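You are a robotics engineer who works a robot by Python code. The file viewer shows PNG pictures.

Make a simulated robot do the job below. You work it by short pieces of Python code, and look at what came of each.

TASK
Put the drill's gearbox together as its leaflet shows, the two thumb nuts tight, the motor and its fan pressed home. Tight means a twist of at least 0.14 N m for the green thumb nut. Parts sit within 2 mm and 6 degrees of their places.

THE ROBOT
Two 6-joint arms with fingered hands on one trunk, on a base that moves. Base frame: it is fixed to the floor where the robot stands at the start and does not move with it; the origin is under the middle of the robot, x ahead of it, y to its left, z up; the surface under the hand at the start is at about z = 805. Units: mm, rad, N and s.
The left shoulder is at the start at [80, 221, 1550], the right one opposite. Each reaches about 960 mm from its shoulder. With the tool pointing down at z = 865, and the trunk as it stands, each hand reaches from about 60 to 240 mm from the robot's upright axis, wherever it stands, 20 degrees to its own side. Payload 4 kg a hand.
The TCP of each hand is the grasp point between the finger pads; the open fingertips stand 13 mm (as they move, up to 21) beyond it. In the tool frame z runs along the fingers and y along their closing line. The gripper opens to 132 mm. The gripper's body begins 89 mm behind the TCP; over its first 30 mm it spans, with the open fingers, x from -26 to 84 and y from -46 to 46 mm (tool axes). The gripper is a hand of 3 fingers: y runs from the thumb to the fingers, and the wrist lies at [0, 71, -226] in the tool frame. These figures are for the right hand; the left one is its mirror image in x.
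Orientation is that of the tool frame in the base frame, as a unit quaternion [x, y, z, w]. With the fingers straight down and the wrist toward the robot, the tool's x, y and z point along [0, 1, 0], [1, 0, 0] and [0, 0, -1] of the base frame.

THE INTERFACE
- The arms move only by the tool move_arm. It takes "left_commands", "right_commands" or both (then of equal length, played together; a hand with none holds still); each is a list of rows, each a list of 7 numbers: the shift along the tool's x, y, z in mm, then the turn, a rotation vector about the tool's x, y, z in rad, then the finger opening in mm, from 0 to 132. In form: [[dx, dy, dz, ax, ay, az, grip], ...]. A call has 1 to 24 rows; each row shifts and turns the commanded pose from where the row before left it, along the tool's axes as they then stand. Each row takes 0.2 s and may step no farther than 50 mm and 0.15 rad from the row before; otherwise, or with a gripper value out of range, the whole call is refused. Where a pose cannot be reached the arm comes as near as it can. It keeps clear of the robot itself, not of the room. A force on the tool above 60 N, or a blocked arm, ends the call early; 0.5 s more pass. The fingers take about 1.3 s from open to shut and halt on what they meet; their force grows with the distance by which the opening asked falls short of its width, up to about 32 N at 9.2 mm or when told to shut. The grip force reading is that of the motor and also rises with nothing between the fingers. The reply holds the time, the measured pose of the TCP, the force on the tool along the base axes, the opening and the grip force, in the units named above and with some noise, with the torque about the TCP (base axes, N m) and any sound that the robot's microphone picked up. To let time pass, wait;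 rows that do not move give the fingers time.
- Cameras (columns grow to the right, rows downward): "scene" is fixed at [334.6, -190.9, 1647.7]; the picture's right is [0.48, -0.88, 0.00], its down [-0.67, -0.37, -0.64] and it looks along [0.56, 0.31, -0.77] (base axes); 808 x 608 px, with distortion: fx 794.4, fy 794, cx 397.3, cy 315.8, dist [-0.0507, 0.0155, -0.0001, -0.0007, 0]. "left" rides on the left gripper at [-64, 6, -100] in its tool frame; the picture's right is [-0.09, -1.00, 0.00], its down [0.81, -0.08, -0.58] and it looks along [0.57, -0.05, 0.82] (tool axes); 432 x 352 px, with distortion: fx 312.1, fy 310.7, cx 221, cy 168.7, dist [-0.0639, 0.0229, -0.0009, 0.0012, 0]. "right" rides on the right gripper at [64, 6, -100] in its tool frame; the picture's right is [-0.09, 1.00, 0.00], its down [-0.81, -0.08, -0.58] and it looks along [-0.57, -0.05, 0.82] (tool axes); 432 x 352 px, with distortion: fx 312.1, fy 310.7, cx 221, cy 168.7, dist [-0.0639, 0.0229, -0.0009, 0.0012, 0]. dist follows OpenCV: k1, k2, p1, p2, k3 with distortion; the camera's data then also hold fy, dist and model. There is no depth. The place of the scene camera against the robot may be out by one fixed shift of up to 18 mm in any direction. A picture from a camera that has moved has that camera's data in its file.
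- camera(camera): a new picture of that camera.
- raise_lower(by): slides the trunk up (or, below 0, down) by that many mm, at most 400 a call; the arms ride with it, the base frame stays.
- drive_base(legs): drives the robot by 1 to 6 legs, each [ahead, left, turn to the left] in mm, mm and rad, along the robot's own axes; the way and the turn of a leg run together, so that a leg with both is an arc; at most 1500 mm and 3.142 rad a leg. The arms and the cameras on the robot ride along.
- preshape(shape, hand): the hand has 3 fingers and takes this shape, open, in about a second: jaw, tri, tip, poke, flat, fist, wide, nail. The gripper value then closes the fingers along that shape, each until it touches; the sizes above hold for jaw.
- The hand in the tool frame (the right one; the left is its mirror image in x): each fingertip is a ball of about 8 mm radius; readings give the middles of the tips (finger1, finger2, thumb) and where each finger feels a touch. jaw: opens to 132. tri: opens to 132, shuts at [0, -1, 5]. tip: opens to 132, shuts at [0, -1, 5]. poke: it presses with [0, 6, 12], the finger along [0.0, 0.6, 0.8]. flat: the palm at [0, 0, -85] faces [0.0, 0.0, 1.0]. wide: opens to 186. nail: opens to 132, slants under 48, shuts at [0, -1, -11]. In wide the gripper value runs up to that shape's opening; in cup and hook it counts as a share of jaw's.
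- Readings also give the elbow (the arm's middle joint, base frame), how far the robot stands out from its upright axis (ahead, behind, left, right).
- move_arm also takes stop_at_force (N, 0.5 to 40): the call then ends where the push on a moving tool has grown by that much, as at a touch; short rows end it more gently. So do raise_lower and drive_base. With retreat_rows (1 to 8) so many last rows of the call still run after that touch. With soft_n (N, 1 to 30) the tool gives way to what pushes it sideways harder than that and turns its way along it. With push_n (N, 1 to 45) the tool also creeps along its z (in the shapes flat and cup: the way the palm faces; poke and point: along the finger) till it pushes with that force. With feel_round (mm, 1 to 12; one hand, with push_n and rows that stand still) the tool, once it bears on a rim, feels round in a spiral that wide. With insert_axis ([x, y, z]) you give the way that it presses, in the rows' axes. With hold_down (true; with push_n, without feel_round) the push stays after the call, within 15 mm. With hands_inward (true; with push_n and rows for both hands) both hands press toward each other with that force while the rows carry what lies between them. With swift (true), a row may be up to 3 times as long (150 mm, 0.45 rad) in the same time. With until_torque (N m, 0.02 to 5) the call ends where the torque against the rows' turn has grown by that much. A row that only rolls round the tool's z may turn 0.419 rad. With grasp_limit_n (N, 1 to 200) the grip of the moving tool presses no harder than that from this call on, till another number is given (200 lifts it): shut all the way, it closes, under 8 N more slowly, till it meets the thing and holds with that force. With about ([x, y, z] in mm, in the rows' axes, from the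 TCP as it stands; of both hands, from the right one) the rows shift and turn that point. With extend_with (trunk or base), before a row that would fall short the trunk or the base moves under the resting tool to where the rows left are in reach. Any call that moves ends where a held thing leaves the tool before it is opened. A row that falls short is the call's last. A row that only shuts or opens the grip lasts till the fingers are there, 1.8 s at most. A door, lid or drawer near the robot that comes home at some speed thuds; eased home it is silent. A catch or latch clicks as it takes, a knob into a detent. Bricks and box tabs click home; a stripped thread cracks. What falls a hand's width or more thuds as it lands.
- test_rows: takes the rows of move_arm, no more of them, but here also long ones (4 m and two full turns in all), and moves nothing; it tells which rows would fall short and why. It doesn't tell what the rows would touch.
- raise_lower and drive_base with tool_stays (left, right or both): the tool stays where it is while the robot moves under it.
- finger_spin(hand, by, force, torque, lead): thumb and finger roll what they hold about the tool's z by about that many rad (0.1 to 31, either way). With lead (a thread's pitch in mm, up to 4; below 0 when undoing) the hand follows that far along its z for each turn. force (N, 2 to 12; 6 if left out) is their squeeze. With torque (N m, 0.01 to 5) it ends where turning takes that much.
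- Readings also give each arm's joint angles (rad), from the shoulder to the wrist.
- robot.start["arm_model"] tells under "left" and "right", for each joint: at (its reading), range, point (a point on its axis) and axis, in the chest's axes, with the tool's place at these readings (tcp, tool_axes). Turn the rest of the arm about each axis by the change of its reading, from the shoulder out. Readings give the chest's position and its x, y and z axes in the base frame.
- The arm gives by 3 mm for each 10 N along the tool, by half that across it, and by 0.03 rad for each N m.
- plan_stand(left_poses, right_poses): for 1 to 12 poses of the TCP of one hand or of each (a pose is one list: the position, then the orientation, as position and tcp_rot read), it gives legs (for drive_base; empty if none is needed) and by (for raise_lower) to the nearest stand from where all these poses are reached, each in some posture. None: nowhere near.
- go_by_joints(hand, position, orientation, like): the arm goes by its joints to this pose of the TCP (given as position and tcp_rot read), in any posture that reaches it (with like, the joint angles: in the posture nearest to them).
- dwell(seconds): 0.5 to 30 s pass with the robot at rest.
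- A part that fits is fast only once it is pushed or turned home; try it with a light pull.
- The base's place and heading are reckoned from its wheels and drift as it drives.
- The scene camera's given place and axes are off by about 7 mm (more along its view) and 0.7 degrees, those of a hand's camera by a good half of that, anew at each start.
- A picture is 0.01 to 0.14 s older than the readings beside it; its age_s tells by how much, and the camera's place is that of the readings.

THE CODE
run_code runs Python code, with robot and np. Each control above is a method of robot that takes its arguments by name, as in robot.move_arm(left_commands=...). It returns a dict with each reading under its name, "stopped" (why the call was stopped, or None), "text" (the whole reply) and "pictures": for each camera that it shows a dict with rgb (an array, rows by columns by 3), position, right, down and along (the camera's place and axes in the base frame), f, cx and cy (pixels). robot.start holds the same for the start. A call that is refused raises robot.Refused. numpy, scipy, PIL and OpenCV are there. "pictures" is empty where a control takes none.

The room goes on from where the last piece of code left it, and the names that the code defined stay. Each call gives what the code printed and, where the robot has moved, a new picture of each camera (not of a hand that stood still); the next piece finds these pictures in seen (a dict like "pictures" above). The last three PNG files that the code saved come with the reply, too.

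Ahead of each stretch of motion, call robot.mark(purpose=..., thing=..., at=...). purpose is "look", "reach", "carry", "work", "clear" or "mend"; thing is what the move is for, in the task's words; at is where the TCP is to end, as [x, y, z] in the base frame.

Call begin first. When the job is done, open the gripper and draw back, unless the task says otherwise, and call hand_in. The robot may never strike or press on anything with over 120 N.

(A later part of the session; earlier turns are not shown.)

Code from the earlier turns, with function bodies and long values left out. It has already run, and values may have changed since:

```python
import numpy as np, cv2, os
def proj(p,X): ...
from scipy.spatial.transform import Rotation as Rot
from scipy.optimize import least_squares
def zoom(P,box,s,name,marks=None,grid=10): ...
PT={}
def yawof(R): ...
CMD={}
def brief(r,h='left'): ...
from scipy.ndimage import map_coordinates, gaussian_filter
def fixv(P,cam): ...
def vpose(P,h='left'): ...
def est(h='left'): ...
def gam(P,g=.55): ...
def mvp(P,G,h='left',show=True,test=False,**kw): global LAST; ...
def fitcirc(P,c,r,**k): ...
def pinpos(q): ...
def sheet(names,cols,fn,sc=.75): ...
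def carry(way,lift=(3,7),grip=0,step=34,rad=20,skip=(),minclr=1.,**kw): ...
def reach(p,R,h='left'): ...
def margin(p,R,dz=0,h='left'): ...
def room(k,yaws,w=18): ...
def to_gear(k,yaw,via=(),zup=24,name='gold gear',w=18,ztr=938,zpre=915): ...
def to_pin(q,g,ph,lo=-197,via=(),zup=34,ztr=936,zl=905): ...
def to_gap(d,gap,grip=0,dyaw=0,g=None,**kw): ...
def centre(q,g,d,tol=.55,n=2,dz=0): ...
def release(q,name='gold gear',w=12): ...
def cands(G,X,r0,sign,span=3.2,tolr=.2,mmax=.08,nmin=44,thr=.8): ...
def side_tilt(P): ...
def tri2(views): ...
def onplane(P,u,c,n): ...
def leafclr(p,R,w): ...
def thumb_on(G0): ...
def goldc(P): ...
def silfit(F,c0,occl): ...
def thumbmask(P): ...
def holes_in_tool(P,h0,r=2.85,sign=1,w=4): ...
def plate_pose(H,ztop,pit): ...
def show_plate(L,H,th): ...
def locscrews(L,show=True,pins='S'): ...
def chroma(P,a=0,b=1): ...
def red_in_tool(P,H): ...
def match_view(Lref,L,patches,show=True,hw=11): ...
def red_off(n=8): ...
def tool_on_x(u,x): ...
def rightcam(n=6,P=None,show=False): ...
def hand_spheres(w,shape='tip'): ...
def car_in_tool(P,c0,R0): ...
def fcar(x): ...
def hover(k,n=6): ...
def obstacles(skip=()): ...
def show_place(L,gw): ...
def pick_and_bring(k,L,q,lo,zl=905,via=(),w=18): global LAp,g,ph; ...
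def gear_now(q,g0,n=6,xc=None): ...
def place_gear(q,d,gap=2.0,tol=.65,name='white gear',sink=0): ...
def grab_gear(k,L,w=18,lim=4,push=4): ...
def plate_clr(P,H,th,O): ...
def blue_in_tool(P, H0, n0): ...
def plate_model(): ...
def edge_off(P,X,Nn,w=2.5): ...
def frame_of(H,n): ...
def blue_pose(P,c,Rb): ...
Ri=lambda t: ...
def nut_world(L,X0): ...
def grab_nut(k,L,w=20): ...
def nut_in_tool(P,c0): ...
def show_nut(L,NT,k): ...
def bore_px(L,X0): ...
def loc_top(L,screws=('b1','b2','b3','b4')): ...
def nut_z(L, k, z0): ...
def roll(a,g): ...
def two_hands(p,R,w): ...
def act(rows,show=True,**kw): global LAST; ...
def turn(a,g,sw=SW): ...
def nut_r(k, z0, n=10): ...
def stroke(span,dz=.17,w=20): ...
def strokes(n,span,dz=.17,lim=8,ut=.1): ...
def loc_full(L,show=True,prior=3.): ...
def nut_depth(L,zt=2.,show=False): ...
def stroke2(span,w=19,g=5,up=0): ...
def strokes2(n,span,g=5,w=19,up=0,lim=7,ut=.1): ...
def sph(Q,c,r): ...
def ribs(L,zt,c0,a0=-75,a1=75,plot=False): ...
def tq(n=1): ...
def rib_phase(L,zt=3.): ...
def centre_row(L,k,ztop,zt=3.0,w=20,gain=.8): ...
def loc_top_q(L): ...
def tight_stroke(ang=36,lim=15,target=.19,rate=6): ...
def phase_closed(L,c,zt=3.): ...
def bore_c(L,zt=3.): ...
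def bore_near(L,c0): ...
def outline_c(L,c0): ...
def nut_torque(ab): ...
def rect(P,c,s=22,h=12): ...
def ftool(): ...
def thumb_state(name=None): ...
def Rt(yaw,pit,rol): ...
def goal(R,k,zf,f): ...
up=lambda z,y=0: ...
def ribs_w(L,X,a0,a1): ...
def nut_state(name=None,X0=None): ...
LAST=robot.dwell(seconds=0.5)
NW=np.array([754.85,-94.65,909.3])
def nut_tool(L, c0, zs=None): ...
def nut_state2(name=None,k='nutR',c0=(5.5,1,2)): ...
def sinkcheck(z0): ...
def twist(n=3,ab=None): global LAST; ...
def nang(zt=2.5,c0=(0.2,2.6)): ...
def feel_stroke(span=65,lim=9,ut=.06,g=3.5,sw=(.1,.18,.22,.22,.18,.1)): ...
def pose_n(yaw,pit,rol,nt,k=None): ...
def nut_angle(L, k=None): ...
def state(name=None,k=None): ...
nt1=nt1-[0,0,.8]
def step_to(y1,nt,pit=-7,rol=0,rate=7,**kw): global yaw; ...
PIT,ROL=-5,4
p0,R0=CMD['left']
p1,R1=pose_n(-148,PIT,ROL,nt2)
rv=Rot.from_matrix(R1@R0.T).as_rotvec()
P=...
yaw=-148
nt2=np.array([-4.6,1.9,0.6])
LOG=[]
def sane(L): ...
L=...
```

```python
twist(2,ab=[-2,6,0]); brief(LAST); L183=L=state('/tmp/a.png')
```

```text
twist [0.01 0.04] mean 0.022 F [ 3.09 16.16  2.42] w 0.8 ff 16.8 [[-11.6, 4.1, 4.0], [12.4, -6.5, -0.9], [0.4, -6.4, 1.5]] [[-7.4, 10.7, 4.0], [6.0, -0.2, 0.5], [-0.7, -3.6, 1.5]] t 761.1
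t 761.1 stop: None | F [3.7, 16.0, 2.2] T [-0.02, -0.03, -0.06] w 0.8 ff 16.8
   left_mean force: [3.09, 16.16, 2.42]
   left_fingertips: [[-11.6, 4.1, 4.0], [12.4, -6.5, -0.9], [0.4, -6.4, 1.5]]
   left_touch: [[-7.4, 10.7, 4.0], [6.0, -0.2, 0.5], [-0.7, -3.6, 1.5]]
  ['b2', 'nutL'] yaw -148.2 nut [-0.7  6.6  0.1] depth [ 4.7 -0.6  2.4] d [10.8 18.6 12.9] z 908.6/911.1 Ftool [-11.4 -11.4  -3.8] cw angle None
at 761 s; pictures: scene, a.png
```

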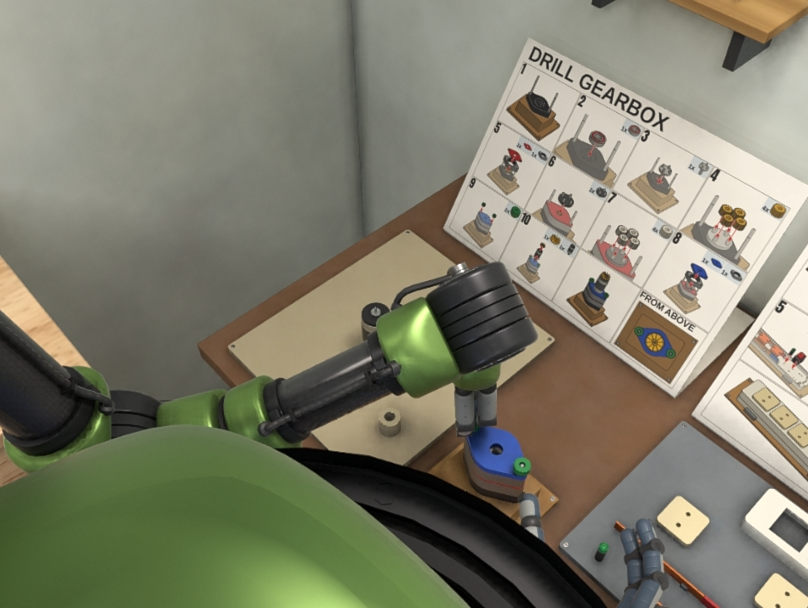

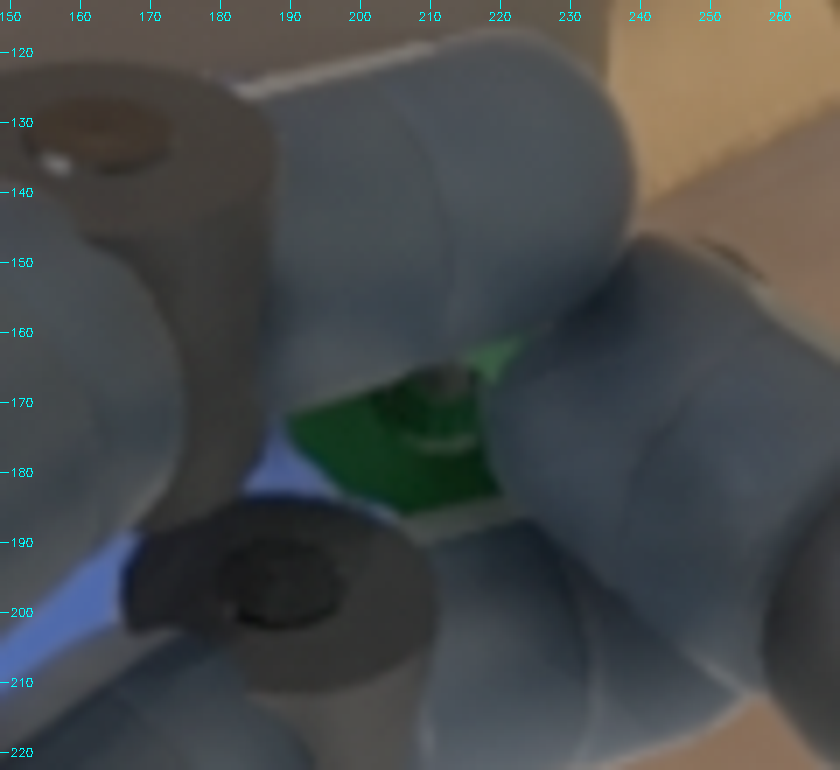

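```python
for y1 in (-170,-194):
    step_to(y1,nt2,PIT,ROL,until_torque=.2); st=LAST['stopped']; L=state('/tmp/a.png'); tw=twist(3,ab=L['nt']*[1,1,0]); LOG.append((yaw,tw,L['ang']))
    if st or np.abs(LAST['left_contact_force']).max()>25 or LAST['left_fingertips'][2][1]>0: break
L184=L
```

```text
t 762.5 None F [9.0, 13.6, -0.1] T [-0.02, -0.01, -0.09] w 0.9 ff 17.3 [[-11.6, 4.1, 4.0], [12.0, -6.4, -1.1], [0.4, -6.4, 1.5]]
  ['b2'] yaw -170.0 nut [-0.   5.8  1.6] depth [ 3.2 -2.4  0.9] d [11.5 17.2 12.2] z 910.1/910.8 Ftool [-11.8 -11.2  -1.6] cw angle None
  twist [0.05 0.   0.01] mean 0.021 F [ 9.21 12.84  0.05] w 0.6 ff 16.9 [[-11.6, 4.1, 4.0], [12.0, -6.4, -1.1], [0.4, -6.4, 1.5]] [[-6.9, 9.8, 5.0], [6.2, -0.4, -0.3], [0.0, -2.6, 2.2]] t 764.0
t 765.5 None F [12.8, 8.3, -0.6] T [-0.02, 0.0, -0.05] w 0.6 ff 17.3 [[-12.3, 3.3, 2.8], [11.6, -5.1, -0.6], [0.2, -5.5, 0.8]]
  ['b1', 'b2', 'nutL'] yaw -194.1 nut [ 0.1  6.4 -1.5] depth [5.4 1.1 3.3] d [12.3 16.3 11.7] z 906.9/909.4 Ftool [-11.1 -10.4  -1. ] cw angle None
  twist [-0.    0.02  0.03] mean 0.014 F [12.8   7.71 -0.14] w 0.6 ff 17.0 [[-12.3, 3.3, 2.8], [11.6, -5.1, -0.6], [0.2, -5.5, 0.8]] [[-7.1, 9.5, 5.3], [5.9, -0.4, -0.3], [-1.2, -3.1, 1.6]] t 767.0
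at 767 s; pictures: scene, left, a.png
```

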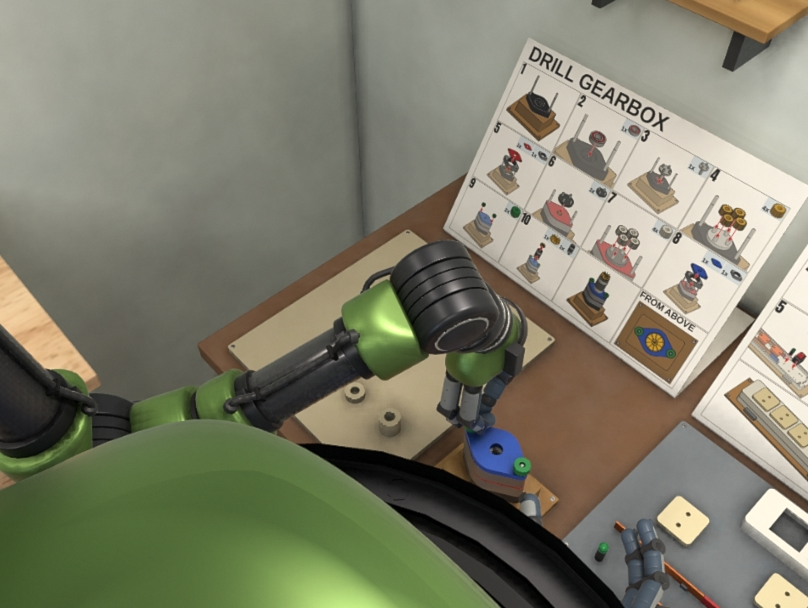

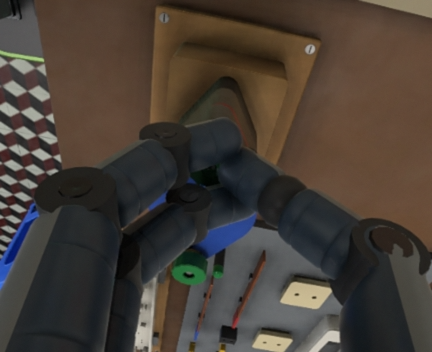

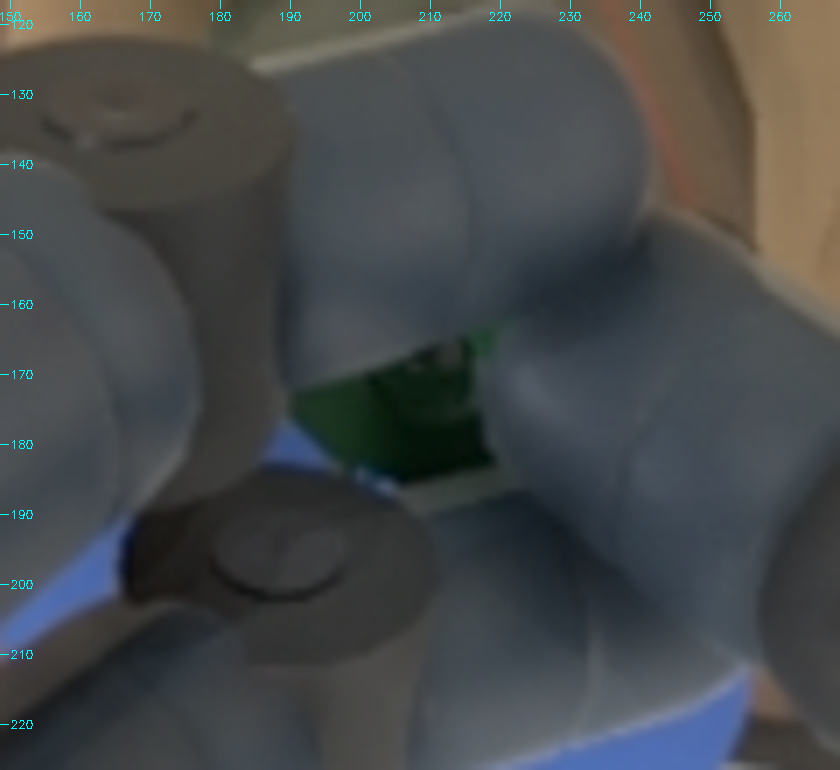

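```python
step_to(-212,nt2,PIT,ROL,until_torque=.2); L=state(); tw=twist(2,ab=L['nt']*[1,1,0])
if tw<.06:
    p0,R0=CMD['left']; pa=est(); d=(pa-p0)*[1,1,0]; print(d)
    robot.mark(purpose='mend',thing='second thumb nut',at=[float(x) for x in pa+[0,0,15]])
    mvp([(p0+d*a+[0,0,z],R0) for a,z in ((.7,2),(1,6),(1,11),(1,15))],0,grasp_limit_n=3)
```

```text
t 768.2 None F [5.8, -9.6, 1.6] T [0.03, -0.02, -0.03] w 0.0 ff 17.0 [[-12.0, -7.0, -2.3], [11.7, -5.4, -0.2], [-0.6, -1.2, 0.1]]
  [] yaw -212.1 nut [-8.5  6.4  2.6] depth [-3.5 -3.2 -2.4] d [14.3 23.3 11. ] z 911.7/911.7 Ftool [ 5.2 -9.8 -2.1] cw angle None
  twist [ 0.03 -0.02] mean 0.003 F [  4.87 -12.18   2.95] w 0.0 ff 17.0 [[-11.6, -8.1, -2.3], [11.7, -5.4, -0.2], [-0.1, -0.1, 1.3]] [[-11.0, -2.5, -1.1], None, [-1.8, 0.0, 1.6]] t 769.2
[ 2.25 -6.36  0.  ]
t 770.8 stop: stopped in row 4 (left hand): the held thing left the tool; the commanded pose is now the measured one | F [0.5, 0.0, 1.0] T [0.05, -0.02, -0.02] w 0.0 ff 3.3
   left_fingertips: [[-12.1, 0.1, 3.9], [11.5, 0.6, 3.7], [0.5, -0.9, 2.8]]
   stopped in row 4 (left hand): the held thing left the tool; the commanded pose is now the measured one
   est [780.13 -39.83 922.97] moved [ 0.43 -1.16 11.27] cmd [780.12 -39.83 922.93] yaw -211.96 tilt [-6.2  -0.65]
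at 774 s; pictures: scene, left
```

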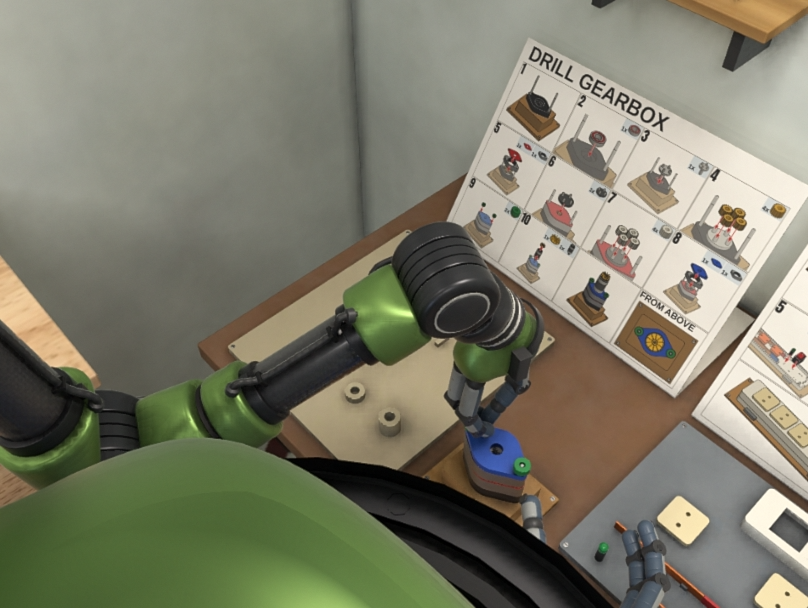

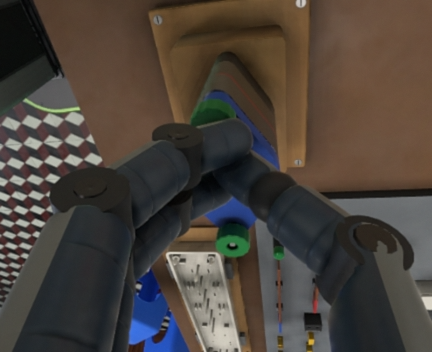

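```python
robot.mark(purpose='reach',thing='second thumb nut',at=[780,-25,912])
p0,R0=CMD['left']; P=[]
for s in (.03,.1,.2,.3,.4,.5,.6,.7,.8,.89,.96,1):
    a=min(1,s*1.6); p1,R1=pose_n(-212+74*s,PIT*(1-s),ROL*(1-s),[0.3,2.6,13.5-3*max(0,s-.6)/.4])
    P.append((p1+(p0-pose_n(-212,PIT,ROL,[0.3,2.6,13.5])[0])*(1-a)+[0,0,2.5*np.sin(np.pi*min(1,s*1.5))],R1))
mvp(P,20,test=True); yaw=-138
L185=state('/tmp/a.png'); print(nut_z(L185,'sLt',909))
Q=rightcam(8); u=proj(Q,PT['nutL']); u0,v0=int(u[0]),int(u[1]); zoom(gam(Q,.8),(u0-30,v0-30,u0+60,v0+40),10,'/tmp/b.png',grid=10)
```

```text
t 778.4 stop: None | F [0.3, 0.0, 0.0] T [-0.01, -0.01, 0.0] w 19.9 ff 0.1
   left_fingertips: [[-11.8, 18.2, 5.2], [11.9, 18.2, 4.7], [0.9, -19.0, 3.7]]
   est [780.33 -24.9  920.98] moved [ 0.15 14.98 -2.04] cmd [779.97 -25.5  920.04] yaw -138.20 tilt [0.19 0.01]
  ['b2', 'nutL'] yaw -138.2 nut [-0.1  2.8 11.3] depth [-6.  -6.6 -7.7] d [19.4 19.6 21.8] z 920.3/920.2 Ftool [ 0.2 -0.2  0. ] cw angle (0.058, 2.2, 94)
  nut top z 908.90 res [-0.35 -0.  ] [ 3.11  0.09 47.  ]
908.8988308128775
at 778 s; pictures: scene, left, a.png, b.png
```

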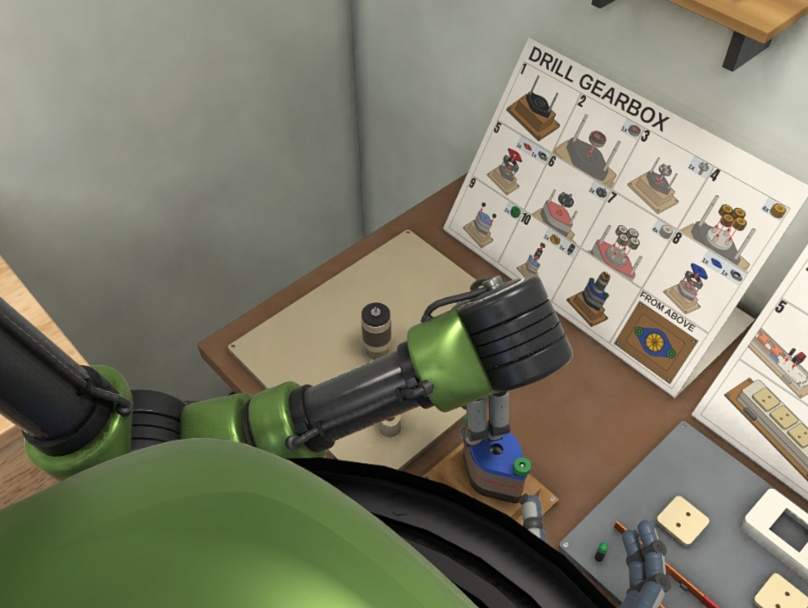

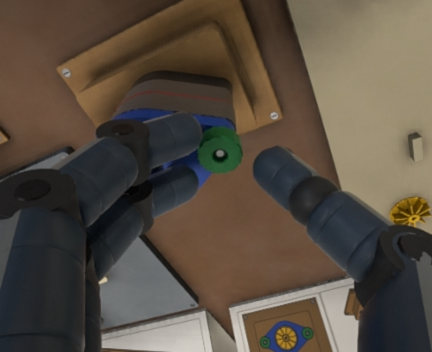

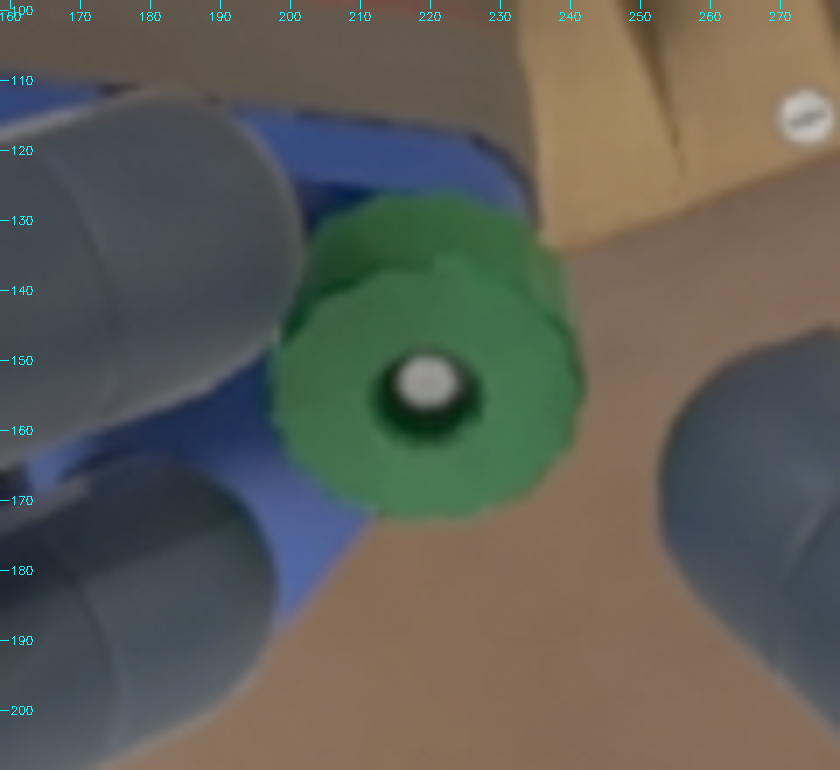

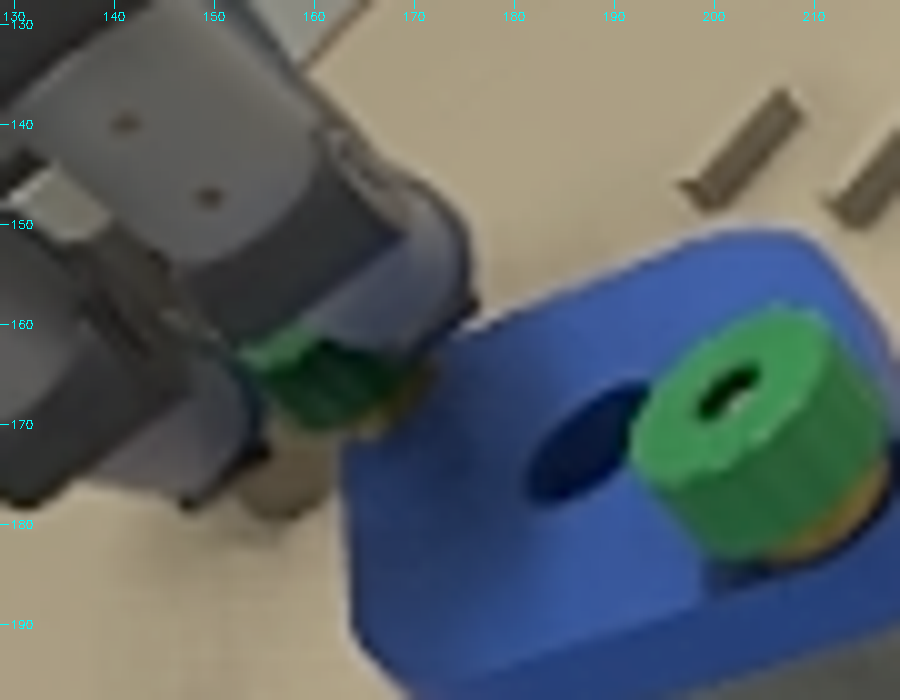

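```python
def stud_depth(P,X):
    F=fixv(P,'left'); G=gam(F,.7); best=None
    for dx in (0,-1.2,1.2):
        for dy in (0,-1.2,1.2):
            c,r,m,e=fitcirc(dict(G,rgb=np.repeat(np.clip(2*(G['rgb'][...,1].astype(float)-G['rgb'][...,0])+40,0,255)[...,None],3,2)),X+[dx,dy,0],3.05,w=3,sign=1,thr=1.5,it=3); sc=m+abs(r-3.05)*.3+(48-len(e))*.004
            if best is None or sc<best[0]: best=(sc,c,r,m,len(e))
    c=best[1]; u=proj(F,c); im=F['rgb'][...,0].astype(float); yy,xx=np.mgrid[:im.shape[0],:im.shape[1]]; mask=(xx-u[0])**2+(yy-u[1])**2<7.5**2
    w=np.where(mask,np.clip(im-.55*im[mask].max(),0,None),0); w=np.minimum(w,.25*im[mask].max()); us=np.array([(w*xx).sum(),(w*yy).sum()])/w.sum()
    s=least_squares(lambda z:proj(F,c-[0,0,z[0]])-us,[1.5]); return np.round([s.x[0],np.abs(s.fun).max(),best[2],best[3]],2),np.round(c,2)
for i in (122,124,126,128,129,130,131,136,139,140,142,143,145,148,155,156,158,159,160,161,164,167):
    P=globals().get('L%d'%i)
    try: print(i,'R',*stud_depth(P,NW))
    except Exception as e: print(i,'-')
for i in (174,175,176,177,178,179,180,181,185):
    P=globals().get('L%d'%i)
    try: print(i,'L',*stud_depth(P,PT['nutL']))
    except Exception as e: print(i,'-')
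Q=rightcam(16); u=proj(Q,NW); u0,v0=int(u[0]),int(u[1])
zoom(gam(Q,.8),(u0-20,v0-16,u0+28,v0+28),20,'/tmp/a.png',grid=5)
```

```text
122 R [3.5  0.46 2.99 0.09] [753.83 -95.08 909.3 ]
124 R [1.45 1.24 2.63 0.1 ] [755.11 -94.78 909.3 ]
126 R [2.33 1.98 3.16 0.17] [755.76 -95.87 909.3 ]
128 R [1.07 0.75 2.58 0.1 ] [754.8  -94.78 909.3 ]
129 R [1.73 0.98 2.72 0.07] [754.02 -95.06 909.3 ]
130 R [0.92 1.18 2.49 0.08] [754.93 -94.9  909.3 ]
131 R [0.27 1.56 2.46 0.04] [755.06 -95.14 909.3 ]
136 R [-0.27  2.48  2.53  0.12] [754.87 -94.3  909.3 ]
139 R [1.67 0.66 2.54 0.12] [754.48 -94.71 909.3 ]
140 R [0.68 2.   2.6  0.09] [756.42 -95.36 909.3 ]
142 R [0.94 1.74 2.63 0.1 ] [754.91 -94.8  909.3 ]
143 R [1.71 0.34 2.8  0.09] [754.12 -94.62 909.3 ]
145 R [2.12 0.61 3.05 0.13] [754.58 -94.72 909.3 ]
148 R [2.09 0.39 2.85 0.04] [754.41 -94.75 909.3 ]
155 R [1.34 1.   2.48 0.11] [754.57 -94.63 909.3 ]
156 R [1.48 0.85 2.66 0.09] [753.95 -94.55 909.3 ]
158 R [1.72 0.83 2.83 0.16] [755.09 -95.11 909.3 ]
159 R [2.04 0.21 2.98 0.08] [754.53 -95.35 909.3 ]
160 R [2.07 0.77 2.95 0.15] [754.92 -95.2  909.3 ]
161 R [2.07 0.21 2.91 0.15] [754.85 -95.22 909.3 ]
164 R [1.53 0.74 2.58 0.14] [755.1  -94.37 909.3 ]
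167 R [1.33 0.34 2.34 0.11] [754.93 -94.47 909.3 ]
174 L [1.97 0.43 2.63 0.07] [777.36 -27.92 909.  ]
175 L [1.82 0.91 2.61 0.07] [777.3  -27.38 909.  ]
176 L [1.9  0.34 2.72 0.08] [777.56 -27.36 909.  ]
177 L [1.51 0.02 2.88 0.07] [777.85 -26.92 909.  ]
178 L [1.34 1.06 2.79 0.06] [778.16 -26.91 909.  ]
179 L [1.49 0.64 2.85 0.08] [777.87 -26.56 909.  ]
180 L [0.74 0.65 2.43 0.06] [777.82 -26.81 909.  ]
181 L [0.53 0.1  2.17 0.03] [777.54 -26.85 909.  ]
185 L [0.92 0.2  2.32 0.04] [777.65 -26.95 909.  ]
at 778 s; pictures: a.png
```

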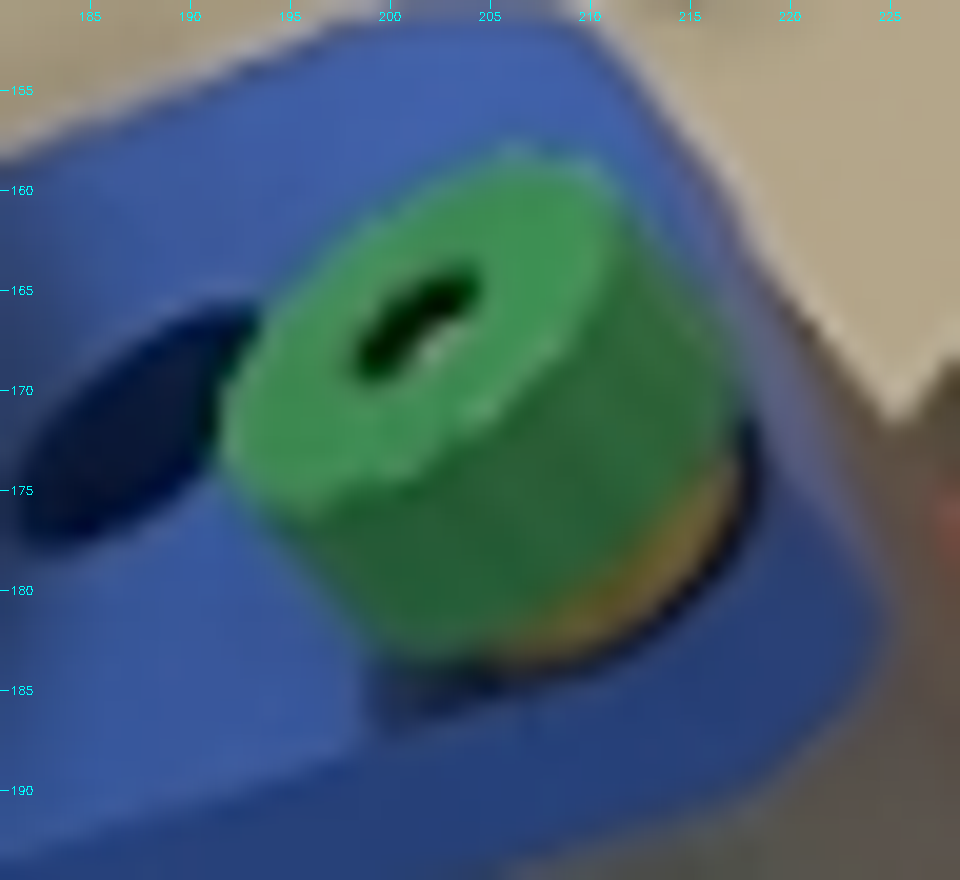

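```python
p,Rv=vpose(L185); OFF=CMD['left'][0]-p; print(OFF)
mvp([pose_n(-138,0,0,[0.3,2.6,z]) for z in (8.5,5,3.2,2.6)],20,stop_at_force=4,show=False); brief(LAST); print(est())
robot.mark(purpose='work',thing='second thumb nut',at=[780,-27,912])
AB=[0.2,2.6,0]
def feel_stroke(span=74,lim=9,ut=.06,g=3.5,sw=(.1,.18,.22,.22,.18,.1),back=True):
    act(([roll(0,19)]+turn(-span,19)+[roll(0,19)] if back else [])+[roll(0,g)],about=AB,grasp_limit_n=lim,show=False); T0=LAST['left_ft_torque'][2]; y0=yawof(CMD['left'][1]); a0,c0,La=nang(3)
    r=act(turn(span,g,sw),about=AB,until_torque=ut,show=False); a1,c1,Lb=nang(3); y1=yawof(CMD['left'][1])
    slip=None if not(a0 and a1) else round(((y0-y1)-(a1[1]-a0[1])+4)%(360/14)-4,1)
    print('t',r['clock'],'T0',T0,'F',r['left_contact_force'],'T',r['left_ft_torque'],'w',r['left_width'],'ff',r['left_finger_force'],'z %.1f'%CMD['left'][0][2],'yaw %.1f -> %.1f'%(y0,y1),r['stopped'],r['left_fingertips'],'ang',a0,a1,'slip',slip)
    return r,slip,La,Lb
if not LAST['stopped'] and LAST['left_contact_force'][2]<4:
  for i in range(6):
    r,slip,La,Lb=feel_stroke(back=i>0)
    if r['stopped'] or r['left_ft_torque'][2]>.05 or np.abs(r['left_contact_force']).max()>7 or r['left_fingertips'][1][1]<7 or slip is None or slip>10:
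        if twist(3)>.04 or r['stopped'] or r['left_fingertips'][1][1]<6 or np.abs(r['left_contact_force']).max()>7: break
L186=state('/tmp/a.png'); print(nut_z(L186,'sLt',908.6))
```

```text
[ 0.04 -0.06 -0.28]
t 779.5 stop: None | F [-0.3, -0.4, 0.2] T [0.02, 0.06, 0.0] w 19.9 ff 0.1
   left_fingertips: [[-11.8, 18.2, 5.2], [11.9, 18.2, 4.7], [0.9, -19.0, 3.7]]
[780.09 -24.65 911.97]
t 782.8 T0 0.0 F [2.7, -0.8, -0.3] T [0.01, -0.05, 0.02] w 5.5 ff 7.4 z 911.5 yaw -138.2 -> -212.0 None [[-11.7, 7.1, 2.5], [11.3, 7.6, 4.3], [-0.2, -9.1, 2.3]] ang (0.062, 17.5, 90) (0.197, 4.3, 41) slip 9.8
t 788.3 T0 0.02 F [3.9, -2.5, 0.5] T [-0.01, -0.02, 0.03] w 5.2 ff 6.8 z 910.8 yaw -137.9 -> -212.0 None [[-11.4, 7.4, 2.6], [11.8, 4.7, 2.3], [-0.1, -9.5, 2.7]] ang (0.091, 24.3, 92) (0.035, 23.7, 38) slip -2.4
  twist [ 0.02  0.03 -0.05] mean 0.000 F [ 1.76 -0.77  2.45] w 5.2 ff 2.9 [[-12.1, 10.4, 5.4], [12.3, 8.6, 5.5], [0.3, -11.2, 3.8]] [None, [8.3, 6.6, 4.9], [0.4, -7.0, 6.0]] t 790.2
  ['b1', 'b2', 'nutL'] yaw -212.1 nut [0.3 2.8 3.1] depth [2.4 2.4 0.7] d [14.5 13.3 14. ] z 912.1/913.3 Ftool [ 0.5 -0.3 -1.2] cw angle (0.074, 12.9, 88)
  nut top z 908.71 res [0.13 0.  ] [ 3.03  0.09 35.  ]
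908.7100320485116
at 790 s; pictures: scene, left, a.png
```

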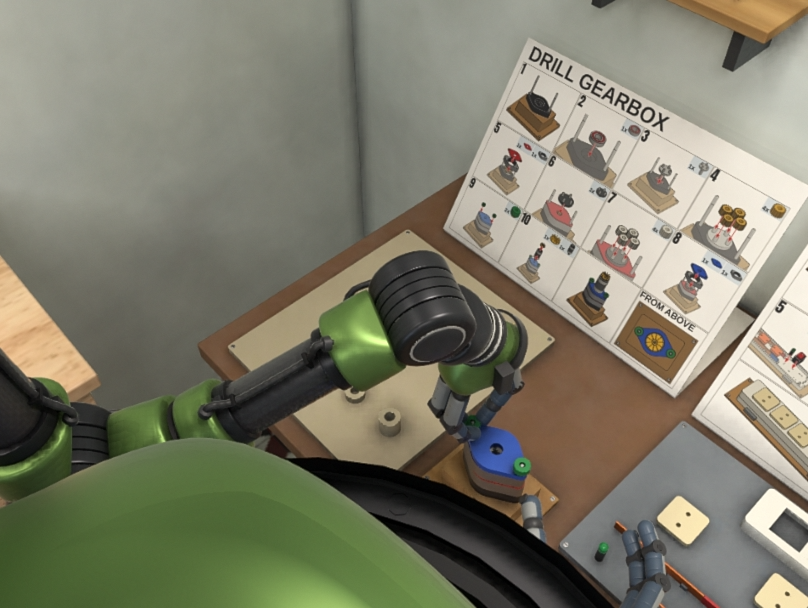

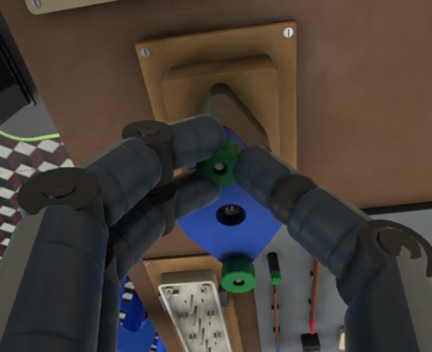

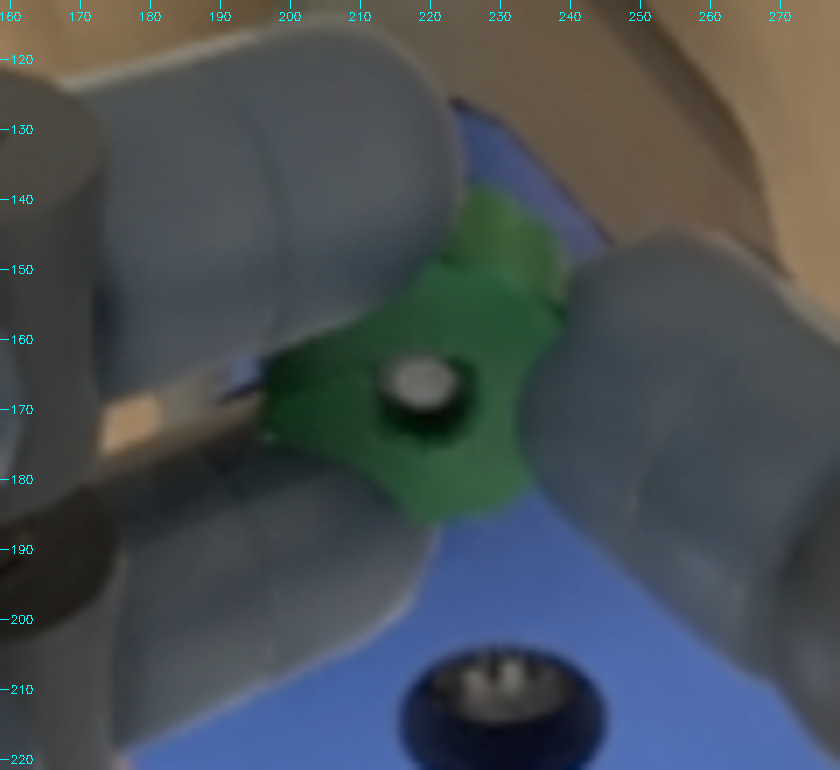

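```python
Q=rightcam(40); G=gam(Q,.8)
from scipy.optimize import least_squares
img=Q['rgb'].astype(float)
def edge_pts(img,chan,pts,nrm,w=2.0,sign=1):
    out=[]
    s=np.arange(-w,w+.01,.1)
    for p,n in zip(pts,nrm):
        v=map_coordinates(chan,[p[1]+s*n[1],p[0]+s*n[0]],order=3); g=np.gradient(v)*sign; i=np.argmax(g)
        out.append(p+s[i]*n if 0<i<len(s)-1 else [np.nan,np.nan])
    return np.array(out)
cam=Q['position']; az=np.arctan2(cam[1]-NW[1],cam[0]-NW[0]); print('cam',cam,'az',np.degrees(az),'elev',np.degrees(np.arctan2(cam[2]-900,np.linalg.norm(cam[:2]-NW[:2]))),'dist',np.linalg.norm(cam-NW))
def arc(c,r,z,a0,a1,n=25):
    a=az+np.radians(np.linspace(a0,a1,n)); return np.c_[c[0]+r*np.cos(a),c[1]+r*np.sin(a),np.full(n,z)]
gch=gaussian_filter(img[...,1],.4)
c=NW.copy(); c[2]=910.0
for it in range(4):
    P3=arc(c,8.7,c[2],-180,180,49)[:-1]; uv=proj(Q,P3); n=proj(Q,c+(P3-c)*1.05)-uv; n/=np.linalg.norm(n,axis=1)[:,None]; e=edge_pts(img,gch,uv,n,2.,-1); m=np.isfinite(e[:,0])
    def f(q):
        cc=np.array([c[0]-np.sin(az)*q[0],c[1]+np.cos(az)*q[0],c[2]+q[1]]); return ((proj(Q,arc(cc,q[2],cc[2],-180,180,49)[:-1])-e)*n).sum(1)[m]
    s=least_squares(f,[0,0,8.7],loss='soft_l1',f_scale=.15); q=s.x; c=np.array([c[0]-np.sin(az)*q[0],c[1]+np.cos(az)*q[0],c[2]+q[1]])
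print('top',c,'r',q[2],np.median(np.abs(s.fun)))
u=proj(Q,c); u0,v0=int(u[0]),int(u[1])
zoom(G,(u0-16,v0-12,u0+26,v0+28),24,'/tmp/a.png',grid=5,marks=[proj(Q,arc(c,q[2],c[2],-180,180,49)),proj(Q,arc(c,q[2],c[2]-9,-90,90)),proj(Q,arc(c,7,c[2]-12,-90,90)),proj(Q,arc(c,7,c[2]-13,-90,90))])
for a in (-20,0,20,40):
    zz=np.arange(-7,-22,-.5); uv=proj(Q,np.array([arc(c,7,c[2]+z,a,a,1)[0] for z in zz])); print(a,[(float(z),[int(map_coordinates(img[...,k],[[p[1]],[p[0]]],order=1)[0]) for k in range(3)]) for z,p in zip(zz,uv)][4:18])
```

```text
cam [ 625.69 -255.59 1016.14] az -128.7479589637449 elev 29.36972642643578 dist 232.37835725897287
top [755.11 -94.86 909.41] r 8.98703659721819 0.24557260052031155
-20 [(-9.0, [37, 68, 30]), (-9.5, [45, 64, 26]), (-10.0, [55, 62, 25]), (-10.5, [64, 63, 30]), (-11.0, [67, 61, 35]), (-11.5, [51, 47, 33]), (-12.0, [28, 28, 30]), (-12.5, [17, 23, 40]), (-13.0, [22, 33, 64]), (-13.5, [29, 45, 87]), (-14.0, [27, 46, 93]), (-14.5, [25, 46, 97]), (-15.0, [24, 46, 99]), (-15.5, [24, 46, 100])]
0 [(-9.0, [40, 67, 29]), (-9.5, [51, 64, 25]), (-10.0, [61, 62, 23]), (-10.5, [70, 63, 27]), (-11.0, [75, 62, 32]), (-11.5, [63, 53, 36]), (-12.0, [36, 31, 29]), (-12.5, [17, 19, 34]), (-13.0, [19, 29, 58]), (-13.5, [25, 39, 79]), (-14.0, [26, 43, 90]), (-14.5, [24, 43, 94]), (-15.0, [24, 44, 96]), (-15.5, [24, 45, 97])]
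20 [(-9.0, [43, 70, 29]), (-9.5, [56, 69, 27]), (-10.0, [72, 72, 31]), (-10.5, [85, 76, 38]), (-11.0, [89, 76, 42]), (-11.5, [65, 55, 33]), (-12.0, [35, 30, 24]), (-12.5, [16, 18, 28]), (-13.0, [23, 32, 57]), (-13.5, [32, 46, 85]), (-14.0, [31, 48, 93]), (-14.5, [28, 47, 97]), (-15.0, [27, 47, 99]), (-15.5, [27, 47, 100])]
40 [(-9.0, [41, 73, 36]), (-9.5, [53, 74, 40]), (-10.0, [67, 76, 44]), (-10.5, [67, 68, 41]), (-11.0, [57, 53, 35]), (-11.5, [41, 36, 27]), (-12.0, [24, 23, 25]), (-12.5, [15, 18, 33]), (-13.0, [18, 26, 52]), (-13.5, [27, 40, 73]), (-14.0, [31, 47, 88]), (-14.5, [30, 47, 93]), (-15.0, [29, 47, 95]), (-15.5, [28, 47, 96])]
at 790 s; pictures: a.png
```

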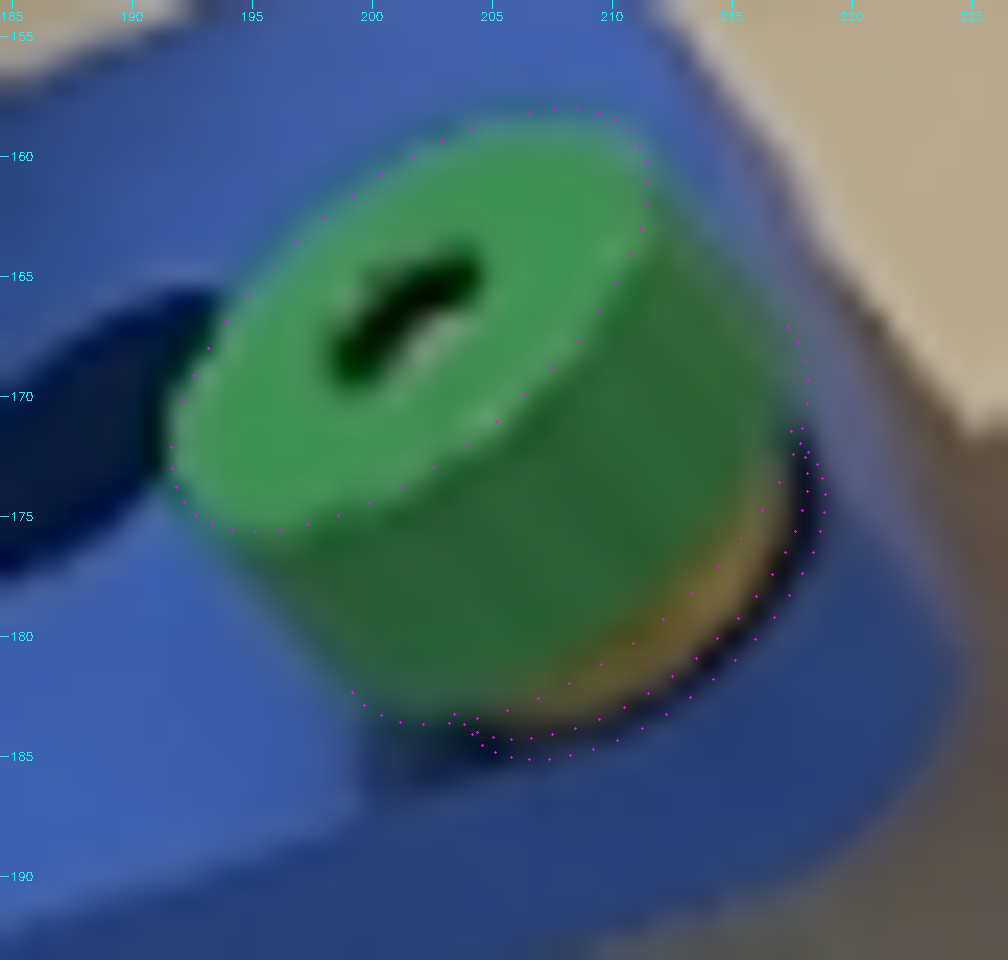

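```python
PT['nutL']=np.array([777.8,-27.1,908.7]); p,Rv=vpose(L186); CMD['left']=(p+OFF+[0,0,-.5],CMD['left'][1])
ntA=np.array([0.3,2.6,1.8]); PIT,ROL=-6,0
nt0=np.array([0.3,2.6,2.7]); P=[pose_n(-212,0,0,nt0)]
for s in (.04,.12,.22,.32,.42,.52,.62,.72,.82,.91,.97,1): P.append(pose_n(-212+72*s,PIT*s,0,nt0+(ntA-nt0)*s))
mvp(P,19,test=True,grasp_limit_n=7); yaw=-140
L187=state('/tmp/a.png')
```

```text
t 793.3 stop: None | F [-0.5, 0.3, 0.5] T [0.01, 0.07, -0.01] w 17.7 ff 0.0
   left_fingertips: [[-12.0, 17.6, 4.2], [12.4, 17.4, 5.1], [-0.2, -18.9, 5.0]]
   est [779.92 -24.34 911.29] moved [-0.63  4.85 -1.09] cmd [779.78 -25.15 909.94] yaw -139.93 tilt [-4.65 -3.75]
  ['b2', 'b4', 'nutL'] yaw -140.0 nut [1.5 2.4 1.9] depth [0.6 1.6 5.3] d [20.4 18.7 21. ] z 910.4/911.1 Ftool [-0.6  0.2 -0.5] cw angle (0.095, 15.5, 94)
at 793 s; pictures: scene, left, a.png
```

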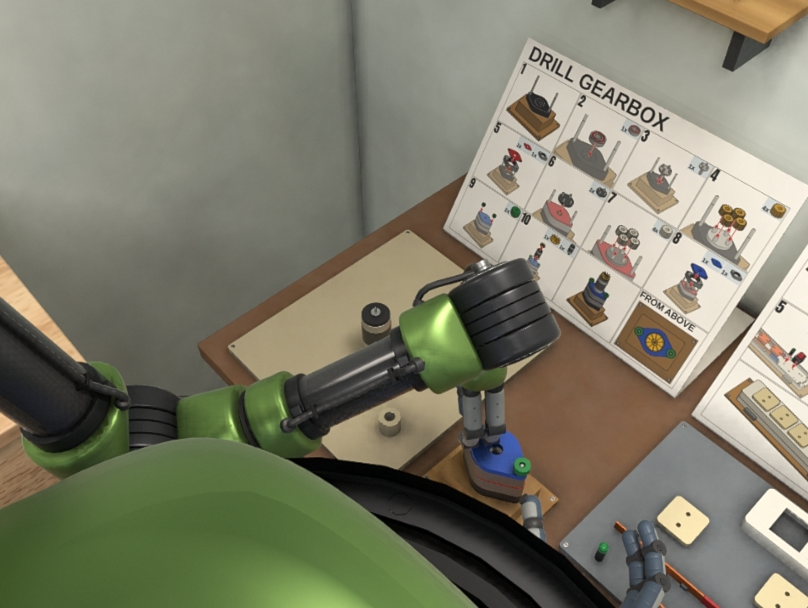

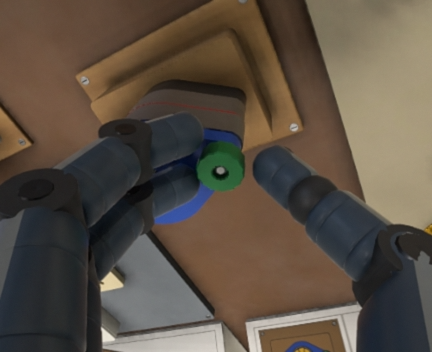

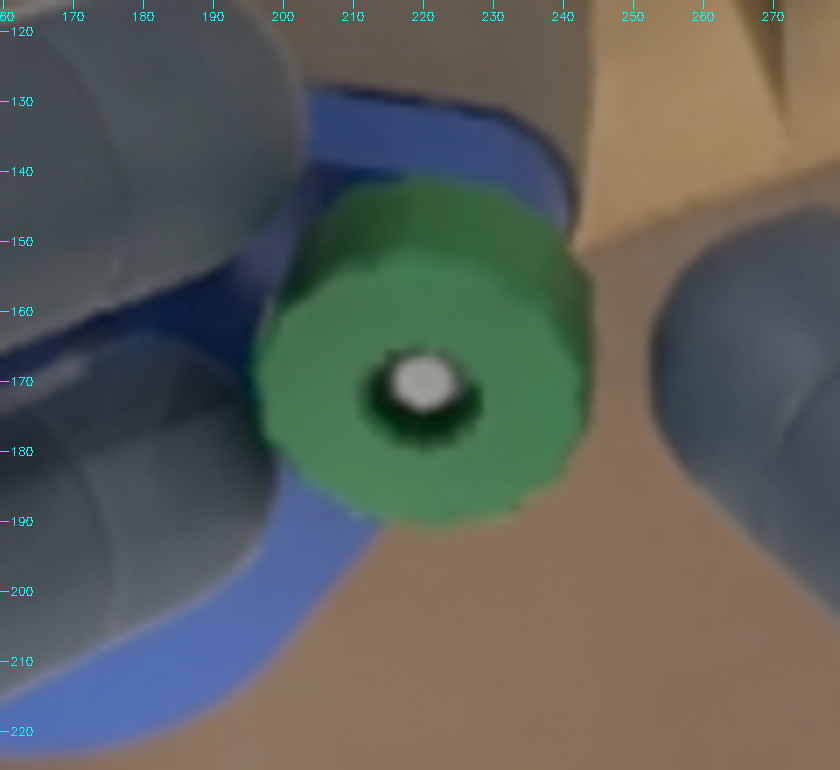

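```python
ntA=np.array([-0.3,2.6,1.0])
mvp([pose_n(-140,PIT,ROL,ntA)]*2,[19,5],grasp_limit_n=8,show=False); brief(LAST); L=state()
def step_to(y1,nt,pit=-7,rol=0,rate=7,g=0,**kw):
    global yaw
    n=int(np.ceil(abs(y1-yaw)/rate)); P=[pose_n(yaw+(y1-yaw)*(i+1)/n,pit,rol,nt) for i in range(n)]
    mvp(P,g,show=False,**kw); yaw=y1 if not LAST['stopped'] else yawof(CMD['left'][1]); r=LAST
    print('t',r['clock'],r['stopped'],'F',r['left_contact_force'],'T',r['left_ft_torque'],'w',r['left_width'],'ff',r['left_finger_force'],r['left_fingertips'],r.get('left_touch'))
step_to(-153,ntA,PIT,ROL,g=5); L188=state('/tmp/a.png'); twist(2,ab=L188['nt']*[1,1,0])
step_to(-166,ntA,PIT,ROL,g=5); L189=state('/tmp/b.png'); twist(2,ab=L189['nt']*[1,1,0])
```

```text
t 794.6 stop: None | F [2.4, 2.9, -0.1] T [0.01, 0.02, 0.01] w 7.3 ff 7.8
   left_fingertips: [[-12.3, 7.9, 4.2], [11.9, 8.1, 2.9], [0.7, -7.7, 1.6]]
   left_touch: [[-7.9, 5.6, 2.8], [7.9, 6.9, 2.0], [0.0, -5.5, 3.0]]
  ['b2', 'nutL'] yaw -140.0 nut [0.3 3.9 0.6] depth [3.1 1.8 2.2] d [13.3 12.4 11.4] z 908.9/909.9 Ftool [-0.7 -3.7 -0.3] cw angle (0.063, 1.0, 68)
t 795.6 None F [4.0, 4.3, 4.1] T [-0.01, -0.1, -0.07] w 7.8 ff 5.5 [[-12.0, 8.6, 4.7], [11.5, 9.0, 4.5], [-0.3, -10.5, 2.4]] None
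  ['b2', 'b4', 'nutL'] yaw -152.6 nut [0.2 3.4 0.8] depth [3.3 3.2 3.1] d [13.4 12.7 13.7] z 909.1/910.6 Ftool [-2.  -5.1 -4.6] cw angle (0.155, 17.2, 81)
  twist [-0.05  0.  ] mean -0.025 F [3.55 2.4  1.38] w 6.2 ff 6.6 [[-11.7, 4.7, 2.9], [12.0, 5.8, 3.1], [-0.1, -8.6, 0.9]] [[-8.9, 5.3, 2.1], [8.5, 5.6, 2.8], [0.4, -6.0, 2.7]] t 796.7
t 797.8 None F [4.0, 2.6, 3.9] T [0.08, -0.25, 0.0] w 4.4 ff 0.7 [[-11.6, 8.8, 5.3], [12.4, 9.3, 4.9], [1.2, -12.6, 3.5]] [None, [8.9, 7.1, 9.4], None]
  ['nutL'] yaw -165.8 nut [0.5 3.2 2.5] depth [2.1 1.8 2.6] d [13.5 13.4 15.6] z 910.9/912.2 Ftool [-1.6 -4.1 -4.3] cw angle (0.082, 10.9, 81)
  twist [0.01 0.03] mean 0.018 F [3.95 1.02 3.01] w 4.5 ff 0.5 [[-12.4, 10.4, 4.5], [11.9, 9.8, 4.8], [-0.1, -12.6, 4.7]] None t 798.9
at 799 s; pictures: scene, left, a.png, b.png
```

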